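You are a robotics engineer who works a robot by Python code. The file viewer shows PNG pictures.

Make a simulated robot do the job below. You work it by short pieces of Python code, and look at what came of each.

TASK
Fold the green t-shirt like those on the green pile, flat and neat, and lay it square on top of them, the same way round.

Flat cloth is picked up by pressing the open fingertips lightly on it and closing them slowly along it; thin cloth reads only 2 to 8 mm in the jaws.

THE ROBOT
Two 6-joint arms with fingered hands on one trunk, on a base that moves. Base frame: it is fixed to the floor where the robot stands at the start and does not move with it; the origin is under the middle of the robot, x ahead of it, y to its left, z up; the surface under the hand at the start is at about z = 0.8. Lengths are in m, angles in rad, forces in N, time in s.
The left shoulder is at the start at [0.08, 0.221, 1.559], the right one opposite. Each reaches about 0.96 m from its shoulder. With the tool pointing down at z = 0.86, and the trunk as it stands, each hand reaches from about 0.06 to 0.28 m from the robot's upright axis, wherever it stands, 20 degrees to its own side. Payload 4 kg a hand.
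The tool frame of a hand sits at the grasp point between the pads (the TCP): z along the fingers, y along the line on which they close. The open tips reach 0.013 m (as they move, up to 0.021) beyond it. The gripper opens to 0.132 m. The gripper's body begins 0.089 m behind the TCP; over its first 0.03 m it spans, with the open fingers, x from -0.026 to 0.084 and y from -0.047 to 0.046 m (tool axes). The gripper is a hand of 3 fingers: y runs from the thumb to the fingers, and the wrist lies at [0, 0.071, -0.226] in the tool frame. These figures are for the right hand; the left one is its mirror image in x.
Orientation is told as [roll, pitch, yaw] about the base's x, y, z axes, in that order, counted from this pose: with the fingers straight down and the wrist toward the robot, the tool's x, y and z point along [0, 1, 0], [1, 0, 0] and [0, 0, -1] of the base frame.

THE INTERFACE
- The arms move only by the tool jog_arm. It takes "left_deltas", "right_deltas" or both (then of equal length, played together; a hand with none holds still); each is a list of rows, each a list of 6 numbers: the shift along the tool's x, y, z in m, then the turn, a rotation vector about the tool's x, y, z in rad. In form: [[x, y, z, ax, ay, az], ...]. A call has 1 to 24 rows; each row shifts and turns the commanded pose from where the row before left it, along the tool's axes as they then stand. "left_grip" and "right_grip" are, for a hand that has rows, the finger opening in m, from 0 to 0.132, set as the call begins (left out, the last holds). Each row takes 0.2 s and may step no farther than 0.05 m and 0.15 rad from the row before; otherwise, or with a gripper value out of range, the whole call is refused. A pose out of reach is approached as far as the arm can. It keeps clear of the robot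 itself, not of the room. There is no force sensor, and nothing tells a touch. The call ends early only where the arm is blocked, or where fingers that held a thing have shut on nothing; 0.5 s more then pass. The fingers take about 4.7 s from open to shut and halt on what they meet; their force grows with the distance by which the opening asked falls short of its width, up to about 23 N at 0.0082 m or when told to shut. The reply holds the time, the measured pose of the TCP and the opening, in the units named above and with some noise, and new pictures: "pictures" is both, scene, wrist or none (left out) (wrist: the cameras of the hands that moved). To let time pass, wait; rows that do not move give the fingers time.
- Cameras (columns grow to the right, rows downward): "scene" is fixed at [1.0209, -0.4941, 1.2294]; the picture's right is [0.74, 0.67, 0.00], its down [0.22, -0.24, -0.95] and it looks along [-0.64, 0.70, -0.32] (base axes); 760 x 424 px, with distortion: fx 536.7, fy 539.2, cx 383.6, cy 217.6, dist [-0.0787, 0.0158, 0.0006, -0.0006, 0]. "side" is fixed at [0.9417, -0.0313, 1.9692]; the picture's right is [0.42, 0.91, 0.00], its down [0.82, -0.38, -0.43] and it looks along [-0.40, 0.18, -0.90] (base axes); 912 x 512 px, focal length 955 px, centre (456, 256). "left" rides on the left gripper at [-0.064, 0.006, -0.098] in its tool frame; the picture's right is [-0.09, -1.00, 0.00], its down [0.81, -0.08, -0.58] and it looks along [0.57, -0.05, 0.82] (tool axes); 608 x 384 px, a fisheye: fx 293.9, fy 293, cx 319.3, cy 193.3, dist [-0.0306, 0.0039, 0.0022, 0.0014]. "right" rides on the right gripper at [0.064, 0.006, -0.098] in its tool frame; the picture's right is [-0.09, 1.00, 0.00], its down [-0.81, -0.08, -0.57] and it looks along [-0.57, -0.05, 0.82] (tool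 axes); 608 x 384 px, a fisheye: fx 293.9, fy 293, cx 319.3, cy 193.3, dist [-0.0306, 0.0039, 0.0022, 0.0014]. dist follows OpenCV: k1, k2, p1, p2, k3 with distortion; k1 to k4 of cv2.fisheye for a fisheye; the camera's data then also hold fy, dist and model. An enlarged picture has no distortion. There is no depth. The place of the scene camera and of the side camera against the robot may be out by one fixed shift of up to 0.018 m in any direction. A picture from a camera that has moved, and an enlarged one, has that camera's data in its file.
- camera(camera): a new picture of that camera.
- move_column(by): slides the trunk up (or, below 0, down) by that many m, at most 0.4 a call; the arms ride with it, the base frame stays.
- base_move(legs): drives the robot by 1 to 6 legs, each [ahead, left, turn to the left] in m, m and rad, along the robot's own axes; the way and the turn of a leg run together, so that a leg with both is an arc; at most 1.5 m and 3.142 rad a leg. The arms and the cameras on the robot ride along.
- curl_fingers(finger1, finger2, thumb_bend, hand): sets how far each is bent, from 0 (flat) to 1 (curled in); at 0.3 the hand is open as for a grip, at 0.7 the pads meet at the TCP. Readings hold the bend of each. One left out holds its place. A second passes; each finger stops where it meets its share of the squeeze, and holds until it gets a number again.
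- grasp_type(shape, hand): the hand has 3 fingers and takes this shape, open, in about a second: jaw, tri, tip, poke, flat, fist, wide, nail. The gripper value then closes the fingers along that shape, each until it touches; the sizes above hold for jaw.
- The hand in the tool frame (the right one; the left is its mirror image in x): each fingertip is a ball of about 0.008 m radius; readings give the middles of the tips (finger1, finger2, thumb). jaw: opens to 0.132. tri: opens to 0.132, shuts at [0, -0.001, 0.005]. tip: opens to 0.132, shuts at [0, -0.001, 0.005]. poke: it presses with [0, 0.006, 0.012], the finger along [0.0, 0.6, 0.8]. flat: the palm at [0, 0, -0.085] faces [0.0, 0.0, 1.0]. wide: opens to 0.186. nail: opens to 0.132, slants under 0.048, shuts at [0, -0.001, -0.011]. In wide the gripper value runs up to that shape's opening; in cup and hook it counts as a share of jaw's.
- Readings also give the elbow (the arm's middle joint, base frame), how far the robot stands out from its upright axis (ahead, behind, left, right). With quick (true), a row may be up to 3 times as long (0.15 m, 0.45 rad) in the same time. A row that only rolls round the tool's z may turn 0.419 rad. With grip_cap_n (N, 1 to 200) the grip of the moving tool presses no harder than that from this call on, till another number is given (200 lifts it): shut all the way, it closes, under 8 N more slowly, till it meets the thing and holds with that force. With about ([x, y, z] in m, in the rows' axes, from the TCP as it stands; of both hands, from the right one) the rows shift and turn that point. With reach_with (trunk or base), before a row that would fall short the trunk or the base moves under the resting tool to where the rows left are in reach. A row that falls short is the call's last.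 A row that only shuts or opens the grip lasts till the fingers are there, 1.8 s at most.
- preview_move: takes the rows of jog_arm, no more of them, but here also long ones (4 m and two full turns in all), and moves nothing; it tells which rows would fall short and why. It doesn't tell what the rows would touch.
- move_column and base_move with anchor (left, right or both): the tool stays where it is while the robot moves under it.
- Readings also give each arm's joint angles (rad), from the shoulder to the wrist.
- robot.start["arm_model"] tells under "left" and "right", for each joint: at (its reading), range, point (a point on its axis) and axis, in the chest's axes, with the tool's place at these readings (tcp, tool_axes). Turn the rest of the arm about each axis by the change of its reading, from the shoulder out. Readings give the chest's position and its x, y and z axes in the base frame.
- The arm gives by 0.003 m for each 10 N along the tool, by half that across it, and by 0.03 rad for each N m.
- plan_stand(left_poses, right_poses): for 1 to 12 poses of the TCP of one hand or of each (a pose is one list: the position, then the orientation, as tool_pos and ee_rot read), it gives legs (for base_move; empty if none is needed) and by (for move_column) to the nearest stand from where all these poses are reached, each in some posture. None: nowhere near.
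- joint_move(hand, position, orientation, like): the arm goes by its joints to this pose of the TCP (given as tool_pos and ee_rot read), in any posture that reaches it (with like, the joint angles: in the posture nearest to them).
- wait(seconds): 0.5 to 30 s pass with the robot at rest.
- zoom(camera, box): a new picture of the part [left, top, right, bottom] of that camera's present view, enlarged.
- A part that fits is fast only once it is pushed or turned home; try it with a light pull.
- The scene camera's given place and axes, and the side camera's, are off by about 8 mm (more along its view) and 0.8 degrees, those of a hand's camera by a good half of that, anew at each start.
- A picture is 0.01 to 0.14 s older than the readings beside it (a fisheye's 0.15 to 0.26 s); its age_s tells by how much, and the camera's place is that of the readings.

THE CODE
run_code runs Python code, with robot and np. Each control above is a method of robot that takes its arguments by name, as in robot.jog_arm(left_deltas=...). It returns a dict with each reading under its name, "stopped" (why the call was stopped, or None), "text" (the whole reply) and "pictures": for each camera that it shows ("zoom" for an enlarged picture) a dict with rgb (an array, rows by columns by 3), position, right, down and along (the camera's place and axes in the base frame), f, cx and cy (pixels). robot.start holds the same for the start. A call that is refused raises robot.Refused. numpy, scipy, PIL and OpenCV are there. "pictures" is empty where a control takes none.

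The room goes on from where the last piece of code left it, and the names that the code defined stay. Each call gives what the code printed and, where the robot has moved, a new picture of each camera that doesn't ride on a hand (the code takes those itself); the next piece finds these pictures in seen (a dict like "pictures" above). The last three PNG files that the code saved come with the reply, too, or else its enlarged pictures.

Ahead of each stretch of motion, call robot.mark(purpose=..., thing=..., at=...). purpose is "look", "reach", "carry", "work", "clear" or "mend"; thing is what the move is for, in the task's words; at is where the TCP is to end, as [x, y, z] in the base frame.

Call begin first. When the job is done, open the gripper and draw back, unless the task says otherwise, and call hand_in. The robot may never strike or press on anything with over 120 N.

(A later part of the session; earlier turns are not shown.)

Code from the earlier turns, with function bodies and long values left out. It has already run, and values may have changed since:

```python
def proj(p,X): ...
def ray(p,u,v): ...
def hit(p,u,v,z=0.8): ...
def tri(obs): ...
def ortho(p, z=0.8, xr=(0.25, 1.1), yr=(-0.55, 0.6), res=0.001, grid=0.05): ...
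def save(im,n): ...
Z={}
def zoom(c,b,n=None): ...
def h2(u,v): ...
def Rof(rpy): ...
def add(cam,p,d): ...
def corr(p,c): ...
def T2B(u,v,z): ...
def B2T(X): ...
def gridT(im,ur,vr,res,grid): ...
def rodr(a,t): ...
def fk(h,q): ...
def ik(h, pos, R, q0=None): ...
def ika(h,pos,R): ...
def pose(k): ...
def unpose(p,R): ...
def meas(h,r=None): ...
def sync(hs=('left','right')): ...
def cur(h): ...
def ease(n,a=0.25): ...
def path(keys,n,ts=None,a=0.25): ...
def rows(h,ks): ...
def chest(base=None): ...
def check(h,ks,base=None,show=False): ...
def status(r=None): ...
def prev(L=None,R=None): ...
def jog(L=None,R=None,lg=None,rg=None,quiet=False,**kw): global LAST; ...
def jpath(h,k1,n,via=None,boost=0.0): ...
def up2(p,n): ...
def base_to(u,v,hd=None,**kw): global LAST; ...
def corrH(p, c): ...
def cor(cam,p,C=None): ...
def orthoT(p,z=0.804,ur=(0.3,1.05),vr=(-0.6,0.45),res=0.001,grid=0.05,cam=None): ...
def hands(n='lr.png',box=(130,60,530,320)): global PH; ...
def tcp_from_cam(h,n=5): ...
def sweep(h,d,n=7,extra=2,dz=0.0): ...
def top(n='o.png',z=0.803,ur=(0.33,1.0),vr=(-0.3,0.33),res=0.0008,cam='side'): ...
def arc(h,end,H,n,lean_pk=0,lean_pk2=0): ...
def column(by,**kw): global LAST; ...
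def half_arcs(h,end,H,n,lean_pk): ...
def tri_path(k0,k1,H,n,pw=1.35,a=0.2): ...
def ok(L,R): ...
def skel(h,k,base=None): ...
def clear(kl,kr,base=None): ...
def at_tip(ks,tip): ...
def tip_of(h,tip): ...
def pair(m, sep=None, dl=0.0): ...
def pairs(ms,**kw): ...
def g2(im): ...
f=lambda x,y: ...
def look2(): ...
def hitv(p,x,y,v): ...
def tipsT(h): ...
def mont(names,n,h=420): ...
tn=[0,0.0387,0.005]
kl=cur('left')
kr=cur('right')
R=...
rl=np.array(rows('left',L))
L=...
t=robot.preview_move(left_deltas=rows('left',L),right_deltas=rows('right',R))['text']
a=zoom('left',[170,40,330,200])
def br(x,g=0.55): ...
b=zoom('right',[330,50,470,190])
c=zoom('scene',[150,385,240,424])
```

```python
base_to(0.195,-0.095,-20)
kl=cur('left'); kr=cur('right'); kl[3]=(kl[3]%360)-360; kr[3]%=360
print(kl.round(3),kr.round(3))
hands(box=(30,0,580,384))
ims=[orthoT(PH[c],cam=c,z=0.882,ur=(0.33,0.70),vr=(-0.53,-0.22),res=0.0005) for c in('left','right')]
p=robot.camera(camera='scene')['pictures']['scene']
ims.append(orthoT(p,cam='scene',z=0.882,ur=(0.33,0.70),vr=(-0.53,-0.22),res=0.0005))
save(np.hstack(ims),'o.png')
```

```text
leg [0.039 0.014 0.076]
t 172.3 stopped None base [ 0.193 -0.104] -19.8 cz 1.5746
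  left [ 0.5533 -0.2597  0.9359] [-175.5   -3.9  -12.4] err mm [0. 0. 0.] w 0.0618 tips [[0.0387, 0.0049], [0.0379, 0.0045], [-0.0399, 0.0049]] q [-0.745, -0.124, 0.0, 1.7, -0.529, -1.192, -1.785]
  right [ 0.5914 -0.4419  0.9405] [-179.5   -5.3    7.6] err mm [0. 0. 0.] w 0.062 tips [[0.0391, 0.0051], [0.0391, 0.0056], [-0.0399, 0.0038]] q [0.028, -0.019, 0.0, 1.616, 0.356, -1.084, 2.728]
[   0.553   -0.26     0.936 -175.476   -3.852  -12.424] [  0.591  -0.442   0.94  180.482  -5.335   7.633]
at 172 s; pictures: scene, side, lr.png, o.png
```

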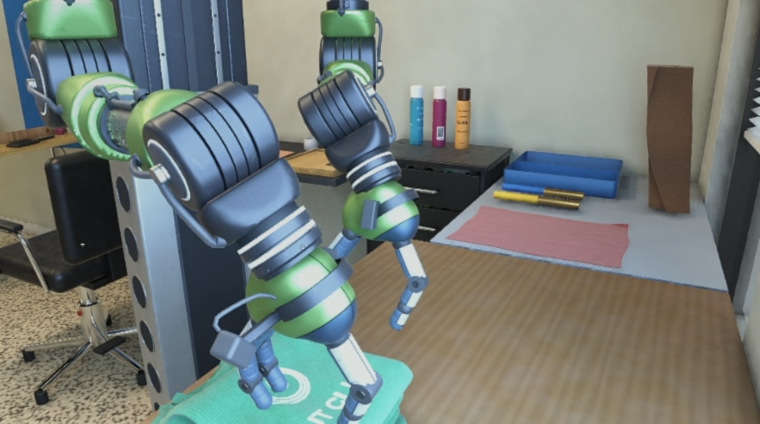

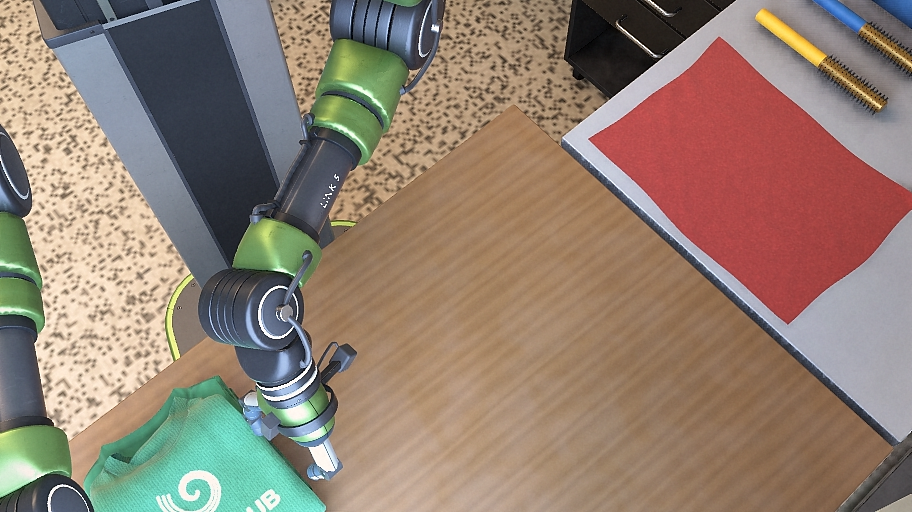

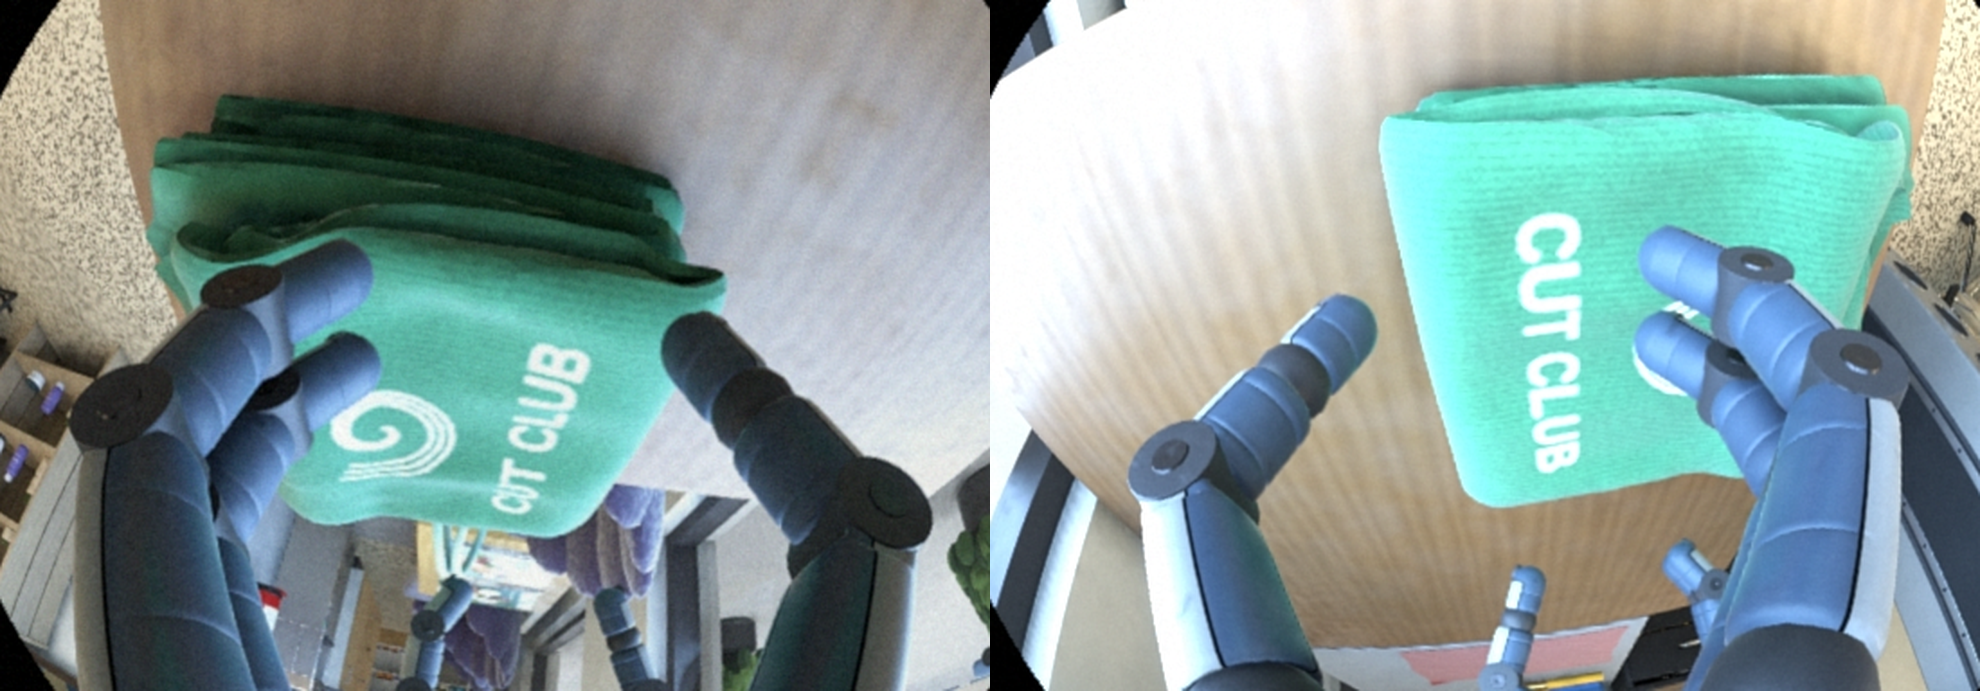

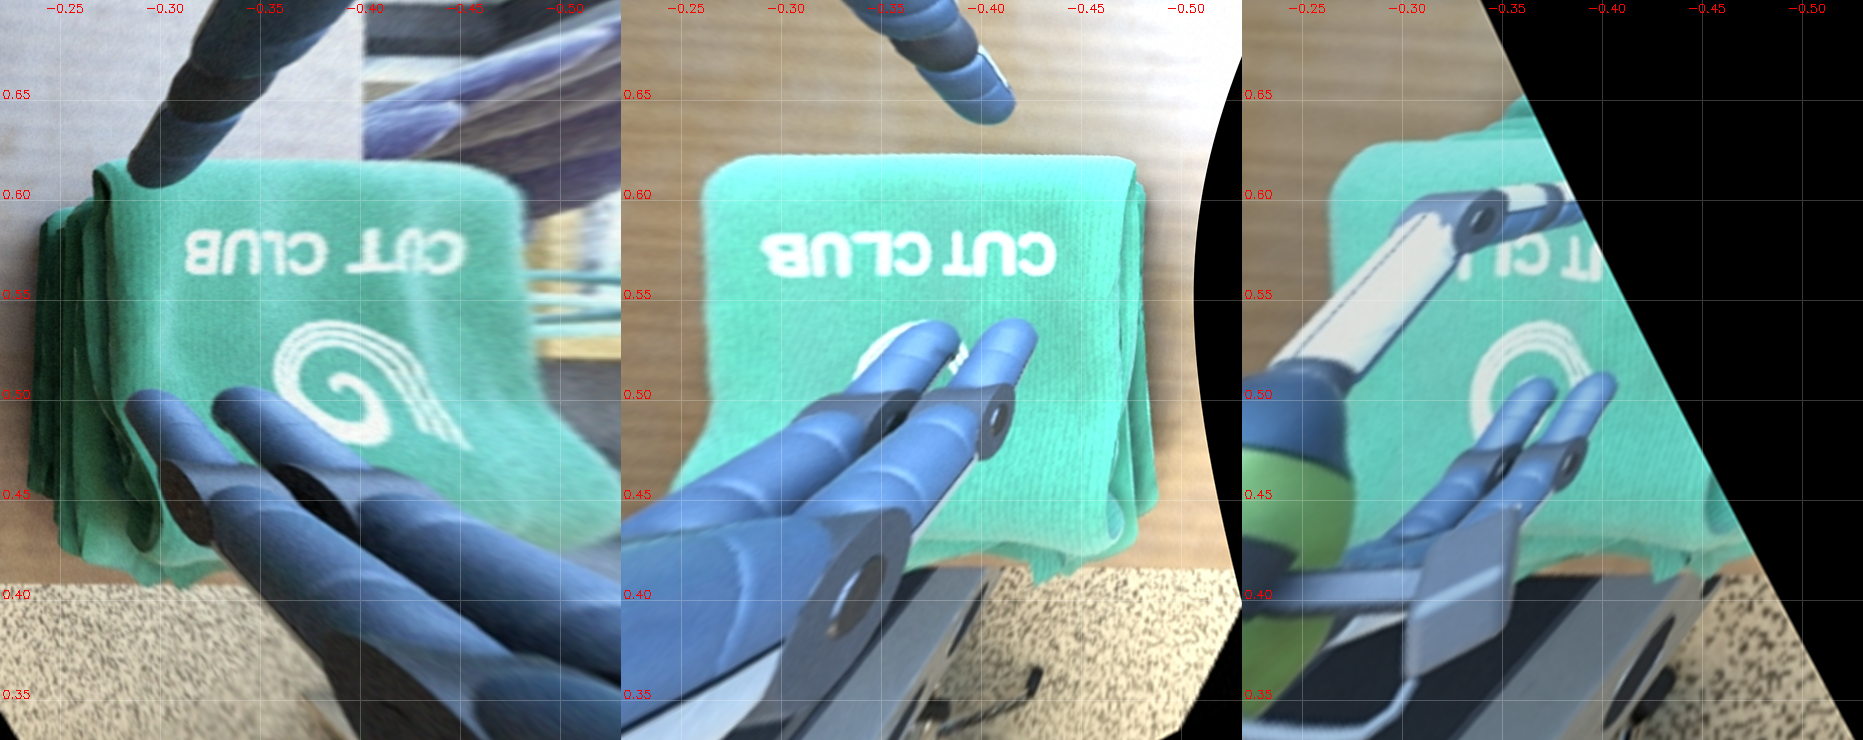

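```python
VL,VR=-0.305,-0.443
a=tip_of('left',tn); b=tip_of('right',tn); a[3]=(a[3]%360)-360; b[3]%=360
L=at_tip(path([a,[0.562,-0.297,0.915,-180,-20,-6],[0.574,VL,0.878,-180,-27,-4]],8),tn)
R=at_tip(path([b,[0.569,VR,0.915,180,-20,5],[0.574,VR,0.878,180,-27,4]],8),tn)
print(min(clear(x,y) for x,y in zip(L,R)))
print(np.array([B2T(pose(k)[0]+pose(k)[1]@[0,-0.04,0.004]) for k in L]).round(3))
if ok(L,R):
    jog(L,R); print(tipsT('left'),tipsT('right')); hands(box=(30,0,580,384))
```

```text
(0.047, 2, 2)
[[ 0.598 -0.262  0.927]
 [ 0.608 -0.271  0.922]
 [ 0.618 -0.28   0.914]
 [ 0.627 -0.288  0.905]
 [ 0.634 -0.295  0.894]
 [ 0.64  -0.3    0.879]
 [ 0.643 -0.304  0.854]
 [ 0.645 -0.305  0.843]]
left_deltas 8 step 0.0231 0.066 min margin 0.45
right_deltas 8 step 0.02 0.058 min margin 0.13
every row is in reach
t 174.4 stopped None base [ 0.192 -0.104] -19.8 cz 1.5747
  left [ 0.6112 -0.3048  0.865 ] [179.9 -27.   -3.7] err mm [ 0.5 -0.1  0.1] w 0.0626 tips [[0.0398, 0.0054], [0.0393, 0.0046], [-0.0399, 0.0049]] q [-0.534, 0.347, 0.0, 0.927, -0.161, -1.093, -2.166]
  right [ 0.6116 -0.4436  0.8652] [179.9 -27.2   3.8] err mm [ 0.8 -0.3  0.3] w 0.0624 tips [[0.0401, 0.0053], [0.0391, 0.0056], [-0.0399, 0.0038]] q [-0.084, 0.323, 0.0, 0.965, 0.12, -1.084, 2.873]
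[[ 0.5729 -0.2928  0.8775]
 [ 0.5745 -0.3172  0.8795]
 [ 0.6445 -0.3056  0.8426]] [[ 0.5731 -0.4557  0.8779]
 [ 0.5746 -0.4314  0.8787]
 [ 0.6454 -0.4435  0.8437]]
at 174 s; pictures: scene, side, lr.png
```

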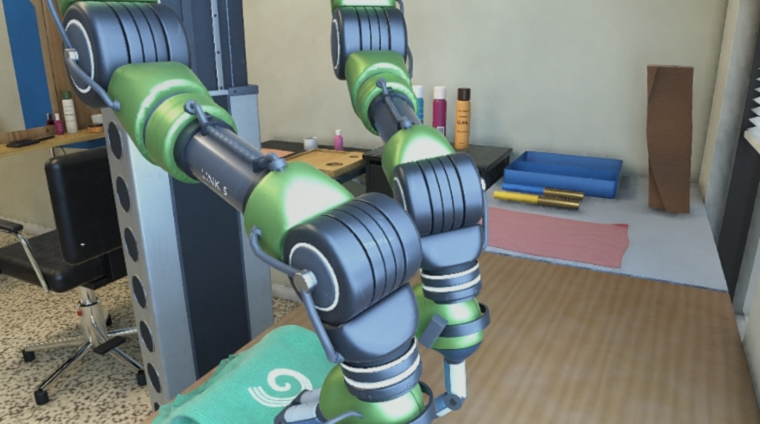

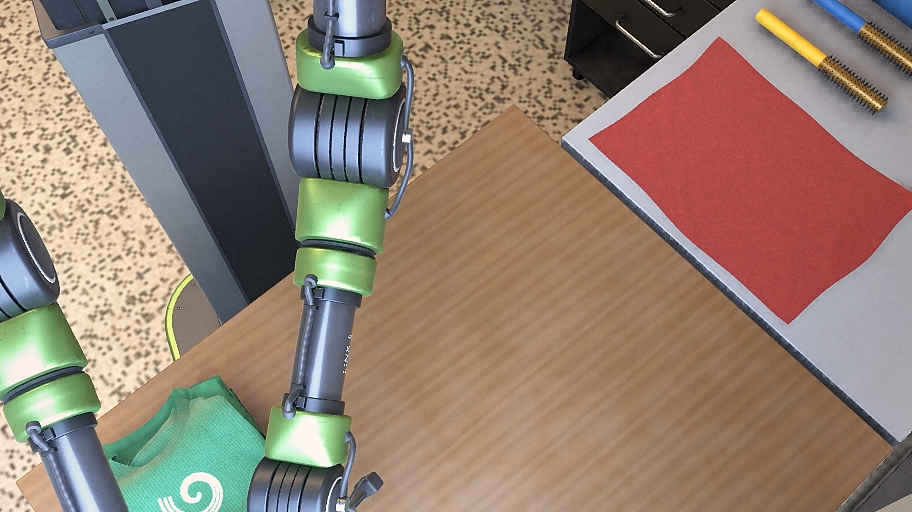

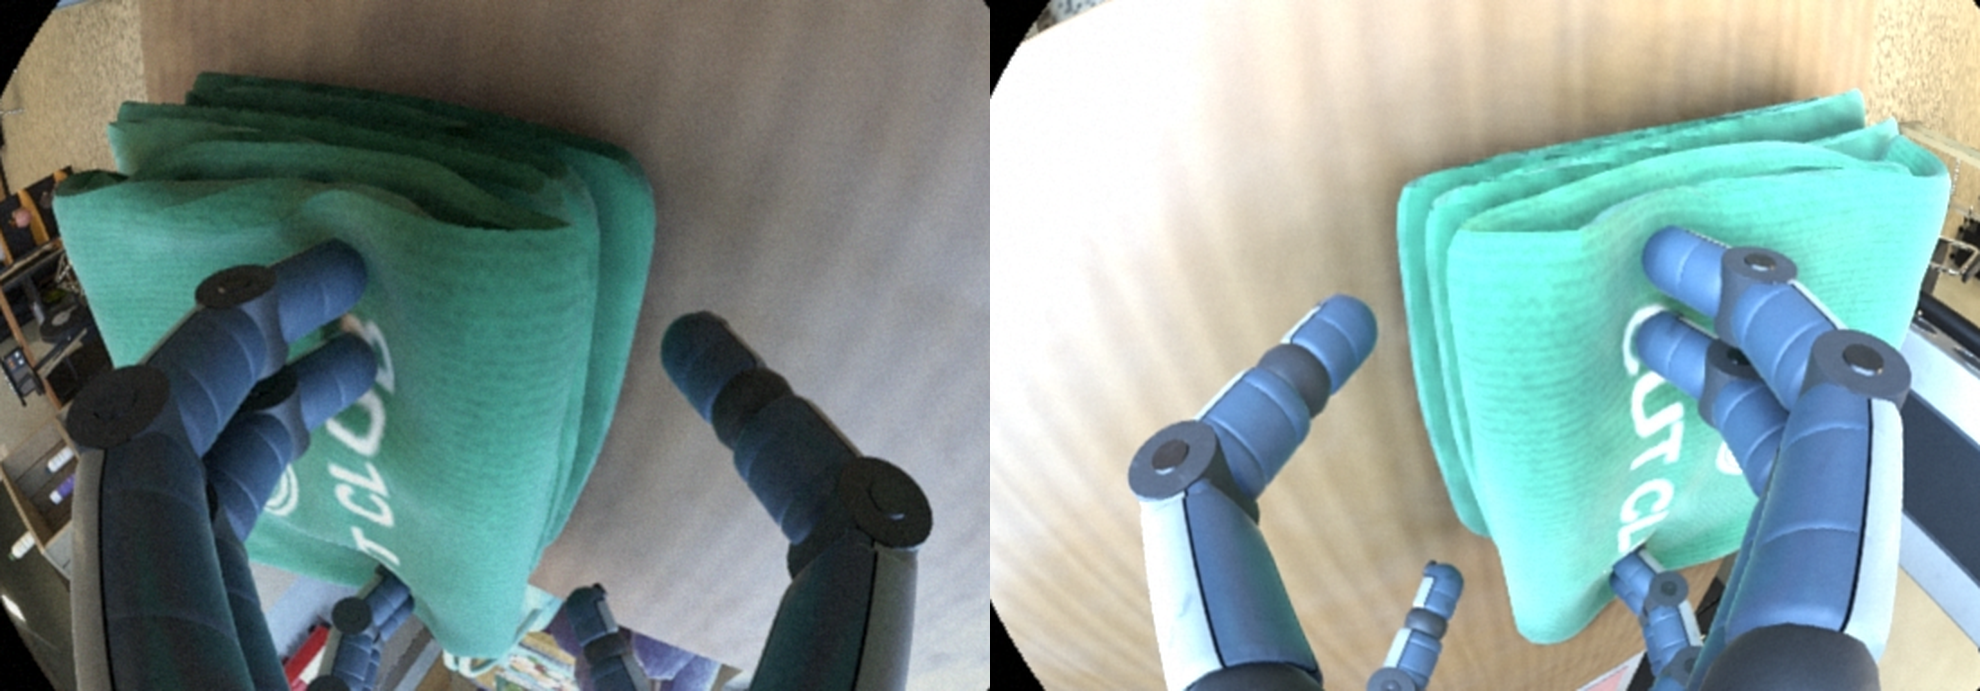

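```python
a=zoom('left',[270,60,430,220]); b=zoom('right',[200,60,360,220])
save(np.hstack([br(a['rgb'],0.6),g2(b['rgb'])]),'a.png')
pl=cor('left',PH['left']); pr=cor('right',PH['right'])
f=lambda x,y:(x/1.8+30,y/1.8)
print('L fold corner',[hitv(pl,*f(565,222),v).round(3) for v in(-0.272,-0.277)])
print('R fold corner',[hitv(pr,*f(1462-990,230),v).round(3) for v in(-0.472,-0.477)])
print(B2T(pl['position']),B2T(pr['position']))
```

```text
L fold corner [array([ 0.621, -0.272,  0.87 ]), array([ 0.618, -0.277,  0.859])]
R fold corner [array([ 0.621, -0.472,  0.87 ]), array([ 0.624, -0.477,  0.879])]
[ 0.6477 -0.2367  0.9428] [ 0.6505 -0.5149  0.9541]
at 174 s; pictures: a.png
```

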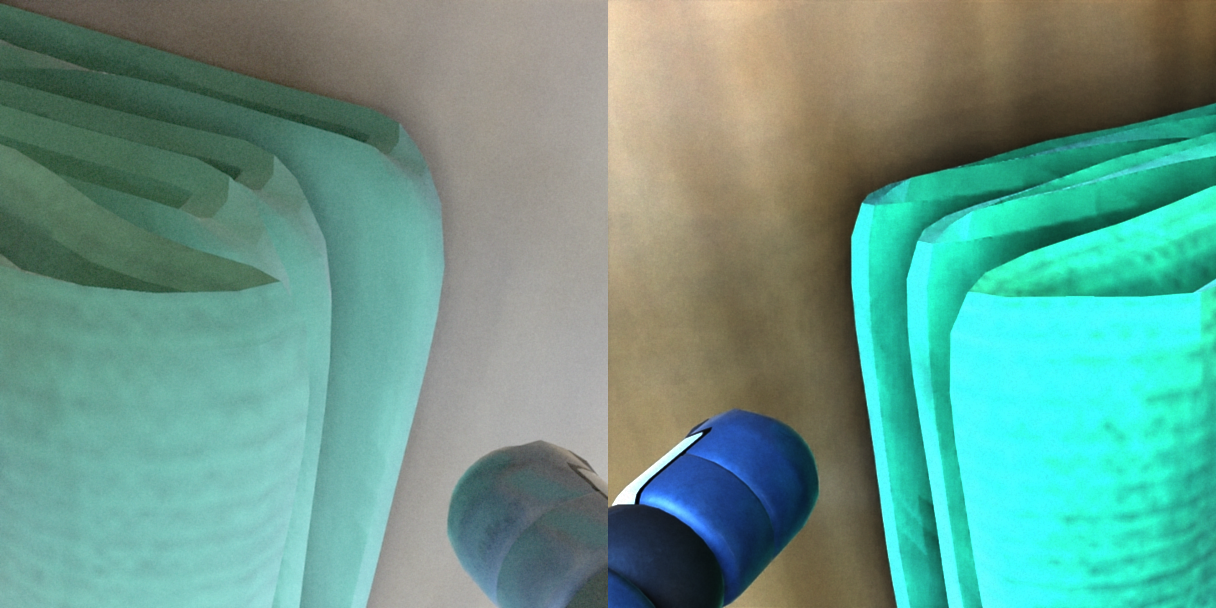

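```python
def scoop(us,zs,ls,ws,vl=None,vr=None,lv=4):
    vl=vl or VL; vr=vr or VR
    L=np.array([at_tip([[u,vl,z,-180,l,-lv]],[0,w/2+0.008,0.005])[0] for u,z,l,w in zip(us,zs,ls,ws)])
    R=np.array([at_tip([[u,vr,z,180,l,lv]],[0,w/2+0.008,0.005])[0] for u,z,l,w in zip(us,zs,ls,ws)])
    return L,R
L,R=scoop([0.5755,0.580,0.586,0.591,0.594,0.595],[0.8762]*6,[-27.5,-28,-29,-29.5,-30,-30],[0.0565,0.051,0.0455,0.042,0.042,0.042])
if ok(L,R):
    jog(L,R,lg=0.042,rg=0.042); print(tipsT('left'),tipsT('right')); hands(box=(30,0,580,384))
```

```text
left_deltas 6 step 0.0035 0.017 min margin 0.34
right_deltas 6 step 0.0035 0.017 min margin 0.12
every row is in reach
t 176.3 stopped None base [ 0.192 -0.104] -19.8 cz 1.5746
  left [ 0.6226 -0.305   0.8659] [179.9 -30.3  -4.1] err mm [ 0.  -0.3 -0.1] w 0.0445 tips [[0.0343, 0.0058], [0.033, 0.0044], [-0.0278, 0.0044]] q [-0.494, 0.41, 0.0, 0.822, -0.103, -1.079, -2.222]
  right [ 0.6229 -0.4434  0.8662] [-180.   -30.4    4. ] err mm [ 0.3 -0.   0.2] w 0.0448 tips [[0.0329, 0.0061], [0.0301, 0.0051], [-0.0298, 0.0045]] q [-0.096, 0.417, 0.0, 0.813, 0.105, -1.08, 2.89]
[[ 0.5896 -0.2933  0.8773]
 [ 0.5923 -0.3171  0.8793]
 [ 0.6445 -0.3051  0.8482]] [[ 0.591  -0.4549  0.8767]
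 [ 0.5947 -0.4316  0.8775]
 [ 0.6465 -0.4428  0.8474]]
at 177 s; pictures: scene, side, lr.png
```

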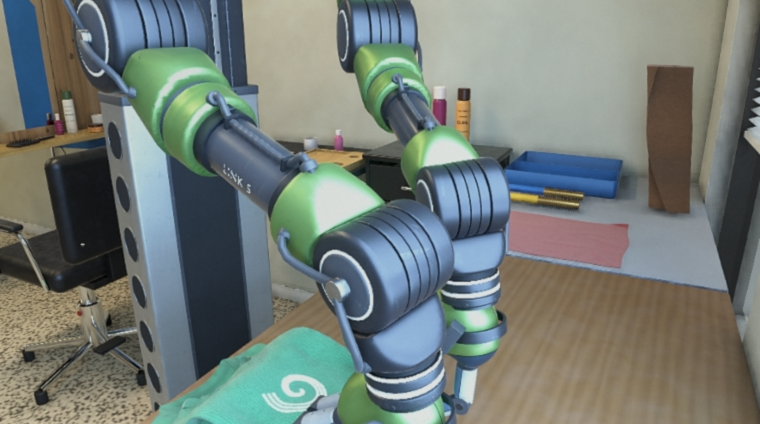

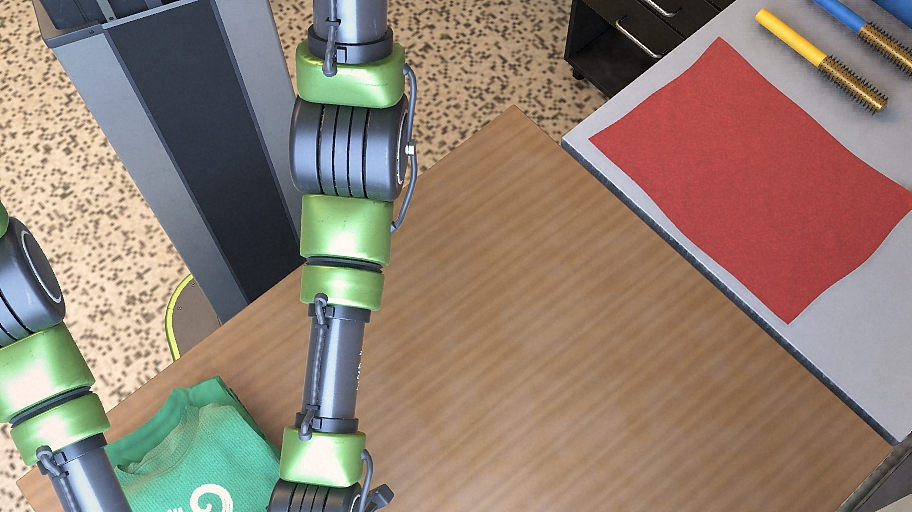

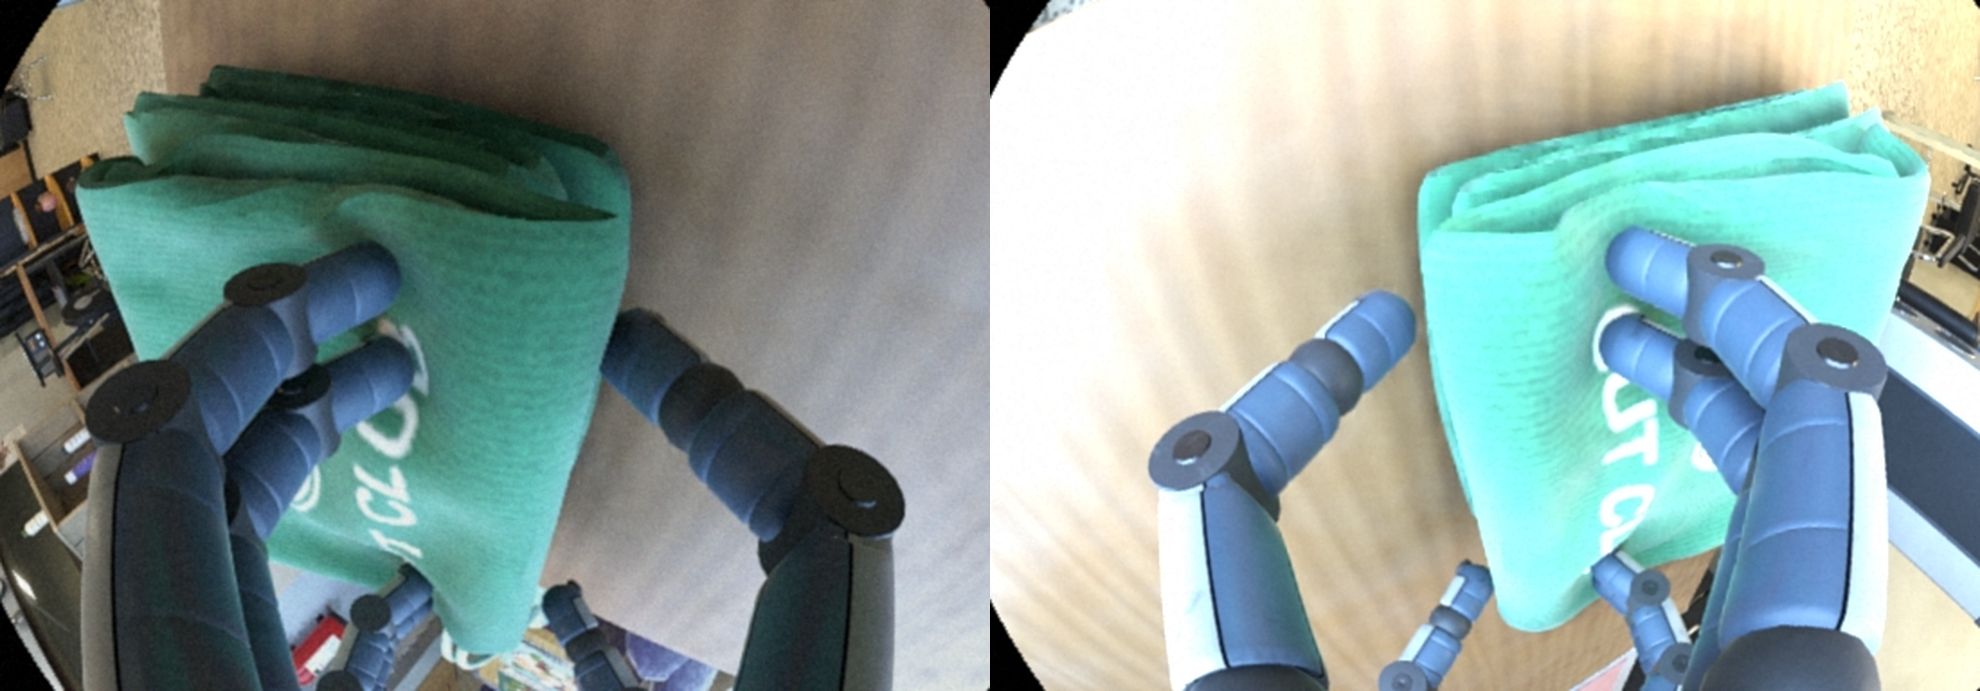

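```python
ws=[0.040,0.035,0.029,0.024,0.018,0.013,0.010,0.010,0.010,0.010]
L,R=scoop([0.594,0.5935,0.593,0.5925,0.592,0.592,0.592,0.592,0.592,0.592],[0.8765,0.8768,0.877,0.8775,0.878,0.879,0.880,0.881,0.881,0.881],[-30,-28.5,-25,-20,-15,-11,-8,-7,-7,-7],ws)
if ok(L,R):
    jog(L,R,lg=0,rg=0,grip_cap_n=14); print(tipsT('left'),tipsT('right')); hands(box=(30,0,580,384))
    a=zoom('left',[270,60,430,220]); b=zoom('right',[220,60,380,220])
    save(np.hstack([br(a['rgb'],0.6),g2(b['rgb'])]),'a.png')
```

```text
left_deltas 10 step 0.0045 0.087 min margin 0.35
right_deltas 10 step 0.0045 0.087 min margin 0.12
every row is in reach
t 179.4 stopped None base [ 0.192 -0.104] -19.8 cz 1.5746
  left [ 0.6063 -0.3053  0.8845] [179.9  -7.   -4.2] err mm [ 0.8 -0.6  0.1] w 0.0083 tips [[0.0247, 0.0053], [0.0154, 0.0061], [-0.0021, 0.0031]] q [-0.688, 0.159, 0.0, 1.248, -0.518, -1.093, -1.911]
  right [ 0.6067 -0.4437  0.884 ] [-180.    -7.2    4. ] err mm [ 1.1 -0.3 -0.4] w 0.0114 tips [[0.0233, 0.0039], [0.0218, 0.0043], [0.0022, 0.0005]] q [-0.024, 0.049, 0.0, 1.384, 0.284, -0.915, 2.733]
[[ 0.5811 -0.2934  0.8814]
 [ 0.5904 -0.3179  0.8812]
 [ 0.6081 -0.3056  0.8812]] [[ 0.583  -0.4548  0.8822]
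 [ 0.5846 -0.4311  0.8833]
 [ 0.6044 -0.4431  0.8838]]
at 183 s; pictures: scene, side, lr.png, a.png
```

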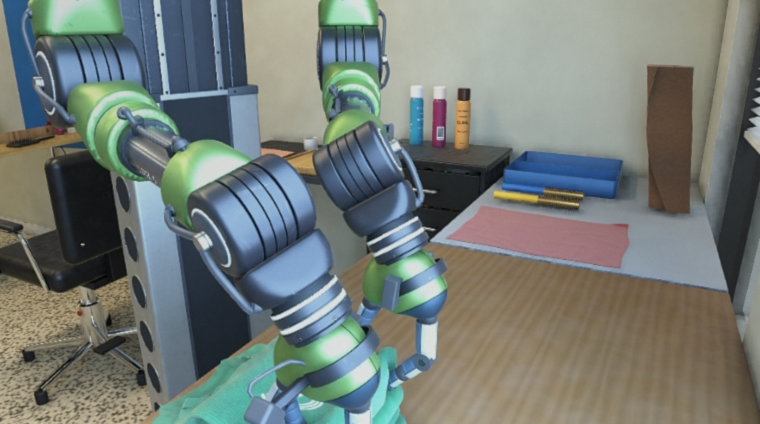

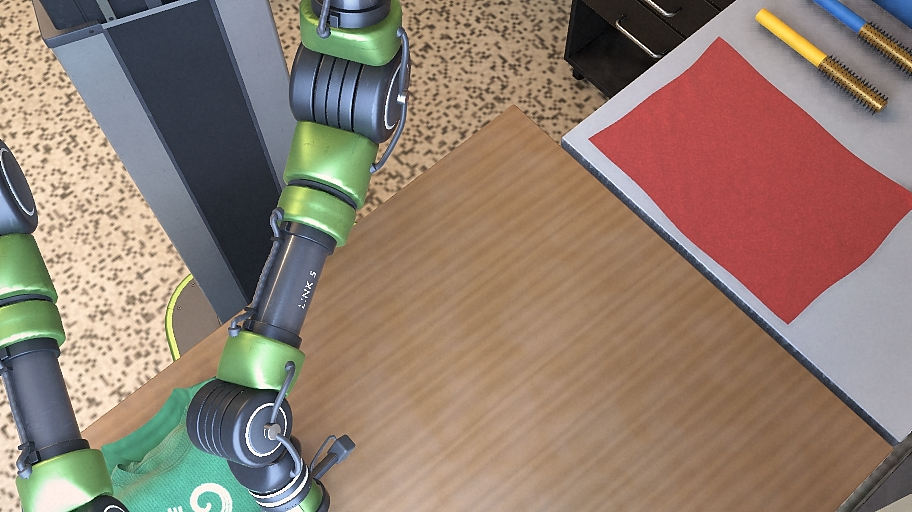

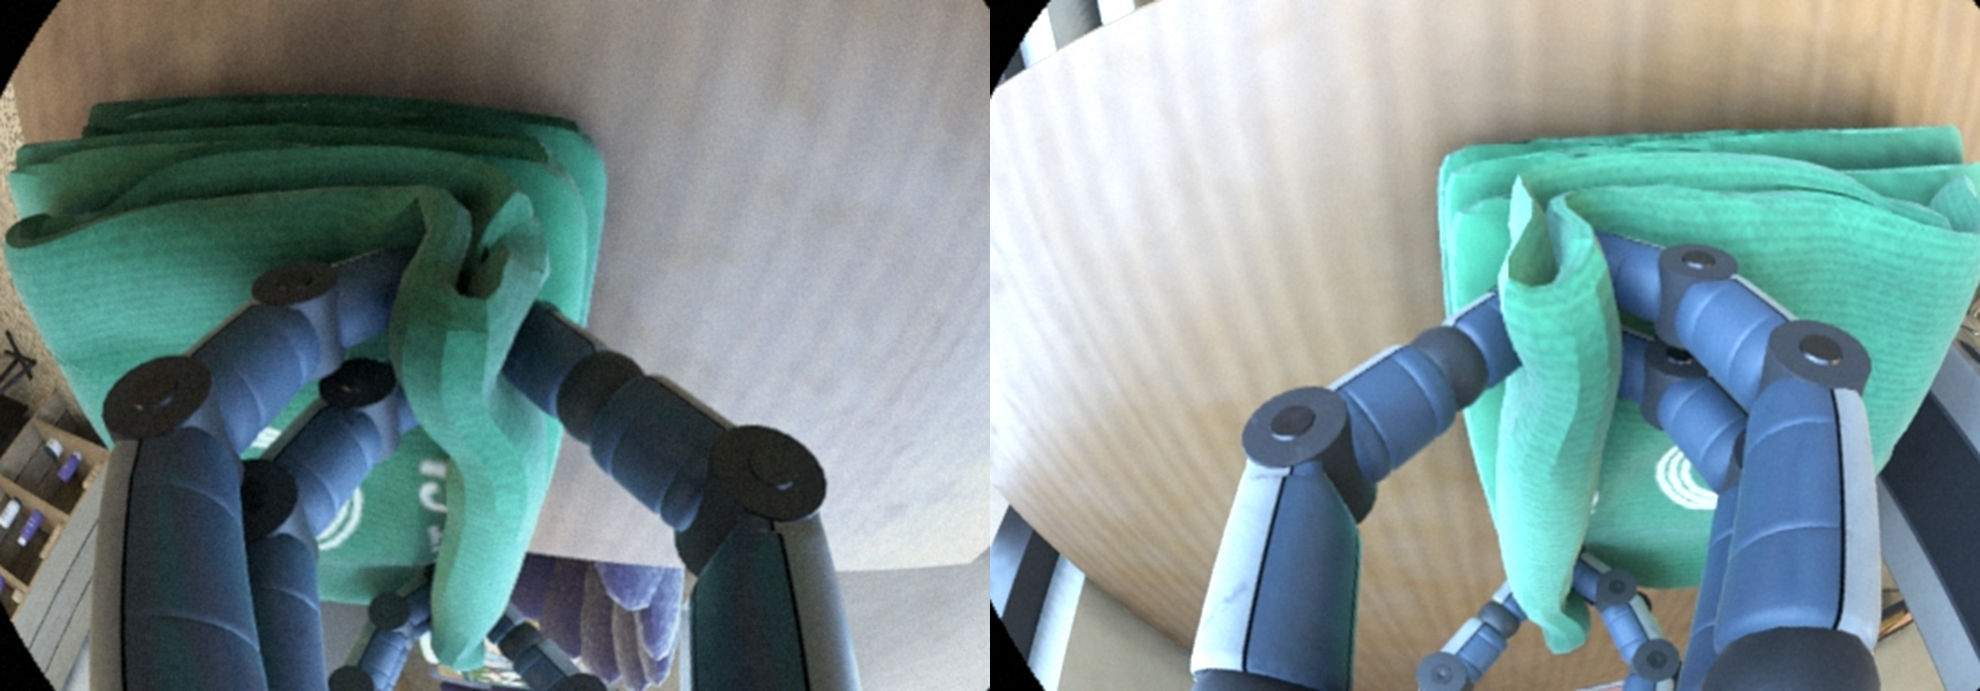

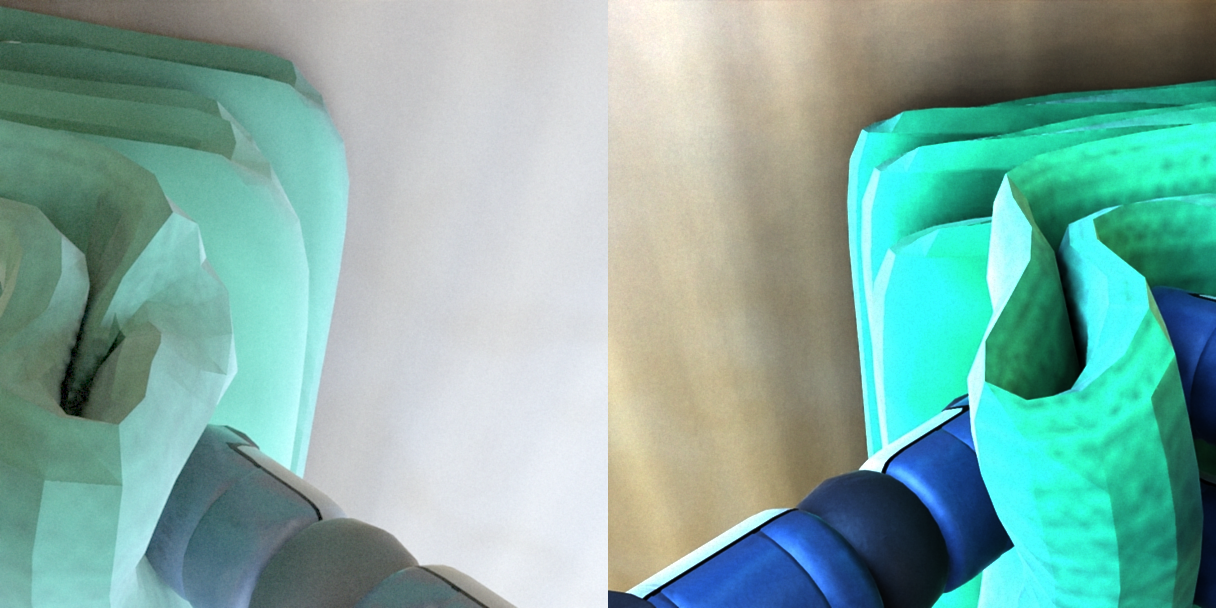

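```python
ar=cor('right',b); al=cor('left',a)
for nm,(x,y) in dict(topkink=(1100,212),topup=(1080,330),apex=(1040,398),outer=(985,380),mid=(1030,245),lowkink=(1005,180),low=(1100,135)).items():
    print('R',nm,[hitv(ar,x-608,y,v).round(3) for v in(-0.473,-0.468)])
for nm,(x,y) in dict(topkink=(40,205),topup=(85,280),apex=(80,415),pleat=(140,315),mid=(110,300),lowkink=(175,210),low=(100,140)).items():
    print('L',nm,[hitv(al,x,y,v).round(3) for v in(-0.276,-0.281)])
c=zoom('scene',[330,330,440,424],'a')
```

```text
R topkink [array([ 0.592, -0.473,  0.882]), array([ 0.589, -0.468,  0.871])]
R topup [array([ 0.599, -0.473,  0.906]), array([ 0.597, -0.468,  0.897])]
R apex [array([ 0.604, -0.473,  0.916]), array([ 0.603, -0.468,  0.908])]
R outer [array([ 0.608, -0.473,  0.912]), array([ 0.607, -0.468,  0.904])]
R mid [array([ 0.6  , -0.473,  0.888]), array([ 0.599, -0.468,  0.877])]
R lowkink [array([ 0.6  , -0.473,  0.87 ]), array([ 0.598, -0.468,  0.857])]
R low [array([ 0.587, -0.473,  0.86 ]), array([ 0.584, -0.468,  0.845])]
L topkink [array([ 0.591, -0.276,  0.875]), array([ 0.588, -0.281,  0.863])]
L topup [array([ 0.599, -0.276,  0.89 ]), array([ 0.597, -0.281,  0.88 ])]
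L apex [array([ 0.603, -0.276,  0.911]), array([ 0.601, -0.281,  0.904])]
L pleat [array([ 0.604, -0.276,  0.895]), array([ 0.603, -0.281,  0.885])]
L mid [array([ 0.601, -0.276,  0.893]), array([ 0.6  , -0.281,  0.883])]
L lowkink [array([ 0.604, -0.276,  0.871]), array([ 0.603, -0.281,  0.859])]
L low [array([ 0.593, -0.276,  0.854]), array([ 0.59 , -0.281,  0.839])]
at 186 s; pictures: z_a.png
```

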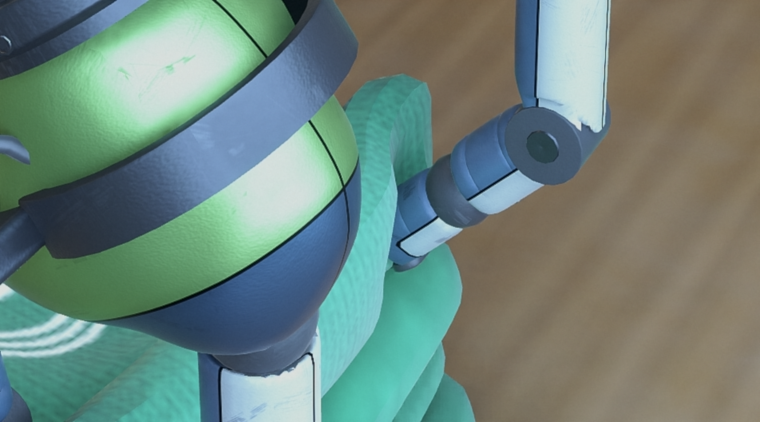

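```python
def duo(keys,n,**kw):
    # keys: u,z,lean,lv,(dv)
    ms=path([list(k)+[0]*(6-len(k)) for k in keys],n,ts=kw.get('ts'),a=kw.get('a',0.25))
    L=np.array([[m[0],VL+0.0003+m[4],m[1],-180,m[2],-m[3]] for m in ms]); R=np.array([[m[0],VR-0.0004+m[4],m[1],180,m[2],m[3]] for m in ms])
    return L,R
print(cur('left').round(4),cur('right').round(4))
L,R=duo([[0.6055,0.8844,-7,4],[0.600,0.96,-6,4.5],[0.55,1.045,3,5],[0.46,1.105,13,6]],12,ts=[0,0.3,0.63,1])
print([clear(x,y)[0] for x,y in zip(L,R)]); print(check('left',L),check('right',R))
if ok(L,R):
    robot.mark(purpose='mend',thing='green t-shirt: lift it by the fold so the tucked hem drops out',at=[float(x) for x in T2B(0.46,-0.374,1.105)])
    jog(L,R); hands(box=(30,0,580,384)); c=zoom('scene',[150,200,450,424],'a')
```

```text
[  0.6055  -0.3047   0.8844 180.      -7.      -4.    ] [  0.6055  -0.4433   0.8844 180.      -7.       4.    ]
[0.047, 0.048, 0.05, 0.051, 0.052, 0.053, 0.054, 0.055, 0.052, 0.046, 0.04, 0.036]
[0.89, 0.84, 0.78, 0.71, 0.64, 0.57, 0.51, 0.44, 0.38, 0.32, 0.27, 0.25] [0.26, 0.25, 0.23, 0.21, 0.21, 0.23, 0.26, 0.3, 0.32, 0.23, 0.18, 0.16]
left_deltas 12 step 0.0323 0.059 min margin 0.25
right_deltas 12 step 0.0323 0.059 min margin 0.16
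right hand would fall short: row 12 (row 12: the arm would meet the robot's body; short by 0.006 m and 0.017 rad; no clear posture reaches the last pose from here; it does with the base 0.0 m ahead and 0.1 to the left; it does with the tool turned by [-0.244, -0.07, -0.052] rad about the base axes; with reach_with the robot looks for a place from which the rows are in reach)
left fingertips at the last pose, as now bent (base frame): [[0.504, -0.154, 1.094], [0.519, -0.175, 1.096], [0.532, -0.158, 1.102]]
right fingertips at the last pose, as now bent (base frame): [[0.552, -0.309, 1.094], [0.547, -0.286, 1.097], [0.568, -0.292, 1.103]]
at 189 s; pictures: scene, side
```

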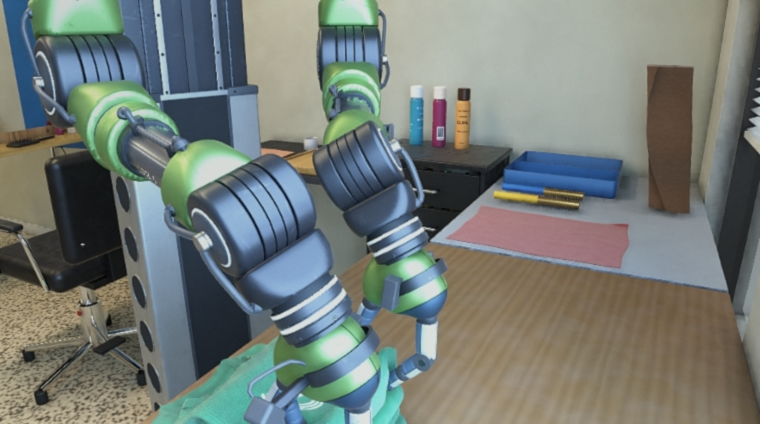

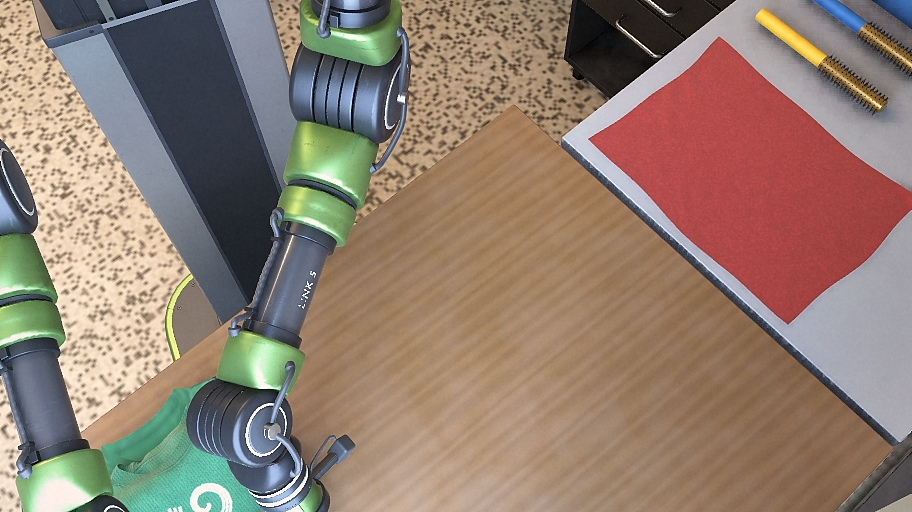

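```python
check('right',R[-4:],show=True); check('left',L[-2:],show=True)
def pv(h,k):
    t=robot.preview_move(**{h+'_deltas':rows(h,[k])})['text']; return 'ok' if t.startswith('every') else t.split('\n')[0][:150]
for k in [[0.48,VR,1.105,180,8,6],[0.46,VR,1.105,180,5,6],[0.42,VR,1.10,180,5,6],[0.42,VR,1.10,180,5,14],[0.38,VR,1.09,180,5,14],[0.38,VR,1.09,180,0,20],[0.40,VR,1.03,180,-10,6],[0.35,VR,1.03,180,-10,6]]:
    print(k,pv('right',k)); check('right',[k],show=True)
```

```text
[  0.513  -0.443   1.077 180.      7.718   5.406] [ 0.19 -0.31  0.    2.25  0.48 -1.24  2.65] 0.32
[  0.487  -0.443   1.093 180.     10.363   5.687] [ 0.27 -0.39  0.    2.33  0.56 -1.25  2.57] 0.23
[  0.468  -0.443   1.102 180.     12.294   5.914] [ 0.35 -0.45  0.    2.39  0.63 -1.26  2.5 ] 0.18
[  0.46   -0.443   1.105 180.     13.      6.   ] [ 0.38 -0.47  0.    2.41  0.66 -1.27  2.47] 0.16
[   0.468   -0.305    1.102 -180.      12.294   -5.914] [-1.2  -0.01  0.    2.01 -0.93 -1.74 -1.86] 0.27
[   0.46    -0.305    1.105 -180.      13.      -6.   ] [-1.23 -0.01  0.    2.02 -0.95 -1.76 -1.85] 0.25
[0.48, -0.443, 1.105, 180, 8, 6] ok
[  0.48   -0.443   1.105 180.      8.      6.   ] [ 0.27 -0.37  0.    2.37  0.53 -1.34  2.62] 0.2
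[0.46, -0.443, 1.105, 180, 5, 6] ok
[  0.46   -0.443   1.105 180.      5.      6.   ] [ 0.29 -0.39  0.    2.4   0.51 -1.4   2.61] 0.17
[0.42, -0.443, 1.1, 180, 5, 6] right hand would fall short: row 1 (row 1: the arm would meet the robot's body; short by 0.022 m and 0.017 rad; no clear posture reaches the last pose
[  0.42   -0.443   1.1   180.      5.      6.   ] [ 0.42 -0.49  0.    2.44  0.59 -1.41  2.48] 0.12
[0.42, -0.443, 1.1, 180, 5, 14] ok
[  0.42   -0.443   1.1   180.      5.     14.   ] [ 0.52 -0.42  0.    2.39  0.72 -1.54  2.5 ] 0.18
[0.38, -0.443, 1.09, 180, 5, 14] right hand would fall short: row 1 (row 1: the arm would meet the robot's body; short by 0.056 m and 0.052 rad; no clear posture reaches the last pose
[  0.38   -0.443   1.09  180.      5.     14.   ] [ 0.68 -0.5   0.    2.41  0.78 -1.6   2.34] 0.16
[0.38, -0.443, 1.09, 180, 0, 20] ok
[  0.38   -0.443   1.09  180.      0.     20.   ] [ 0.66 -0.41  0.    2.35  0.76 -1.72  2.47] 0.21
[0.4, -0.443, 1.03, 180, -10, 6] ok
[  0.4    -0.443   1.03  180.    -10.      6.   ] [ 0.29 -0.43  0.    2.25  0.37 -1.44  2.57] 0.32
[0.35, -0.443, 1.03, 180, -10, 6] right hand would fall short: row 1 (row 1: the arm would meet the robot's body; short by 0.04 m and 0.0 rad; no clear posture reaches the last pose fr
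[  0.35   -0.443   1.03  180.    -10.      6.   ] [ 0.46 -0.54  0.    2.32  0.43 -1.46  2.4 ] 0.25
at 189 s; pictures: scene, side
```

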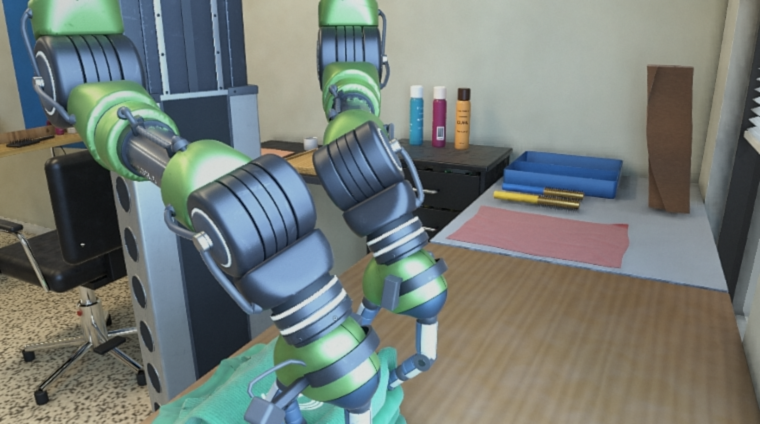

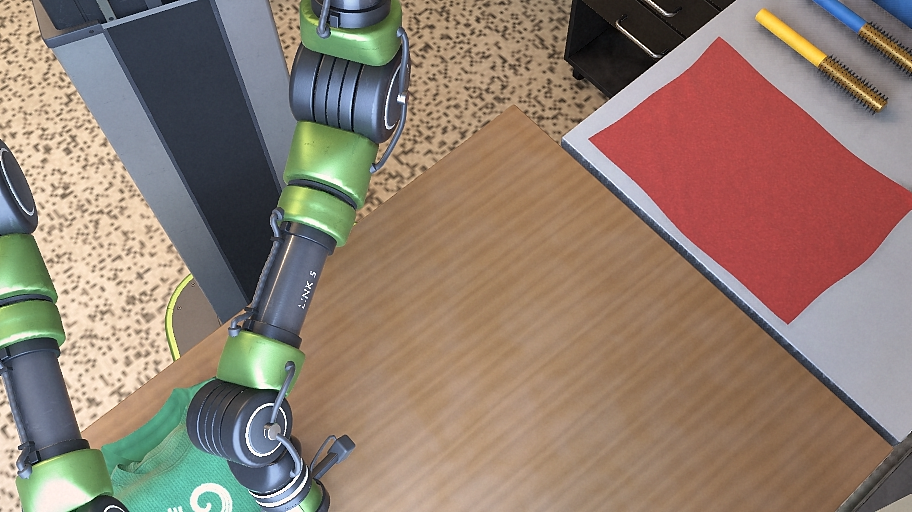

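```python
b=(0.065,-0.104,-19.8,1.5746)
for k in [(0.355,1.10,3),(0.355,1.04,-5),(0.45,0.95,-12),(0.585,0.886,-10),(0.60,0.88,-20)]:
    check('left',[[k[0],VL,k[1],-180,k[2],-5]],b,show=True); check('right',[[k[0],VR,k[1],180,k[2],5]],b,show=True)
L,R=duo([[0.6055,0.8844,-7,4],[0.600,0.96,-8,4.5],[0.555,1.045,-3,5],[0.485,1.105,3,6]],12,ts=[0,0.31,0.65,1])
print([clear(x,y)[0] for x,y in zip(L,R)])
if ok(L,R):
    robot.mark(purpose='mend',thing='green t-shirt: lift it by the fold so the tucked hem drops out',at=[float(x) for x in T2B(0.485,-0.374,1.105)])
    jog(L,R); hands(box=(30,0,580,384)); c=zoom('scene',[150,200,450,424],'a')
```

```text
[   0.355   -0.305    1.1   -180.       3.      -5.   ] [-1.07  0.01  0.    2.03 -0.74 -1.75 -1.95] 0.25
[  0.355  -0.443   1.1   180.      3.      5.   ] [ 0.19 -0.33  0.    2.35  0.43 -1.4   2.7 ] 0.22
[   0.355   -0.305    1.04  -180.      -5.      -5.   ] [-0.98 -0.01  0.    1.9  -0.57 -1.64 -1.89] 0.37
[  0.355  -0.443   1.04  180.     -5.      5.   ] [ 0.13 -0.29  0.    2.17  0.34 -1.36  2.72] 0.29
[   0.45    -0.305    0.95  -180.     -12.      -5.   ] [-0.69  0.1   0.    1.53 -0.39 -1.32 -2.02] 0.68
[  0.45   -0.443   0.95  180.    -12.      5.   ] [-0.02 -0.    0.    1.64  0.23 -1.21  2.82] 0.18
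[   0.585   -0.305    0.886 -180.     -10.      -5.   ] [-0.47  0.37  0.    0.96 -0.4  -0.95 -2.11] 0.5
[  0.585  -0.443   0.886 180.    -10.      5.   ] [-0.1   0.4   0.    0.91  0.25 -0.84  2.81] 0.19
[   0.6     -0.305    0.88  -180.     -20.      -5.   ] [-0.4   0.55  0.    0.65 -0.23 -0.91 -2.24] 0.17
[  0.6    -0.443   0.88  180.    -20.      5.   ] None -0.0
[0.047, 0.048, 0.05, 0.051, 0.052, 0.053, 0.054, 0.056, 0.057, 0.058, 0.056, 0.055]
left_deltas 12 step 0.0301 0.034 min margin 0.26
right_deltas 12 step 0.0301 0.034 min margin 0.19
every row is in reach
t 191.5 stopped None base [ 0.192 -0.104] -19.8 cz 1.5746
  left [ 0.4869 -0.3048  1.1045] [-180.     3.1   -5.9] err mm [ 1.9 -0.1 -0.5] w 0.0079 tips [[0.0235, 0.0033], [0.0154, 0.0061], [-0.0021, 0.0031]] q [-1.061, 0.019, 0.0, 2.033, -0.735, -1.74, -1.946]
  right [ 0.4871 -0.4445  1.1045] [-179.9    3.     5.9] err mm [ 2.1 -1.1 -0.5] w 0.0112 tips [[0.0233, 0.0039], [0.0218, 0.0043], [0.0012, 0.0025]] q [0.213, -0.3, 0.0, 2.339, 0.449, -1.419, 2.691]
at 193 s; pictures: scene, side, lr.png, z_a.png
```

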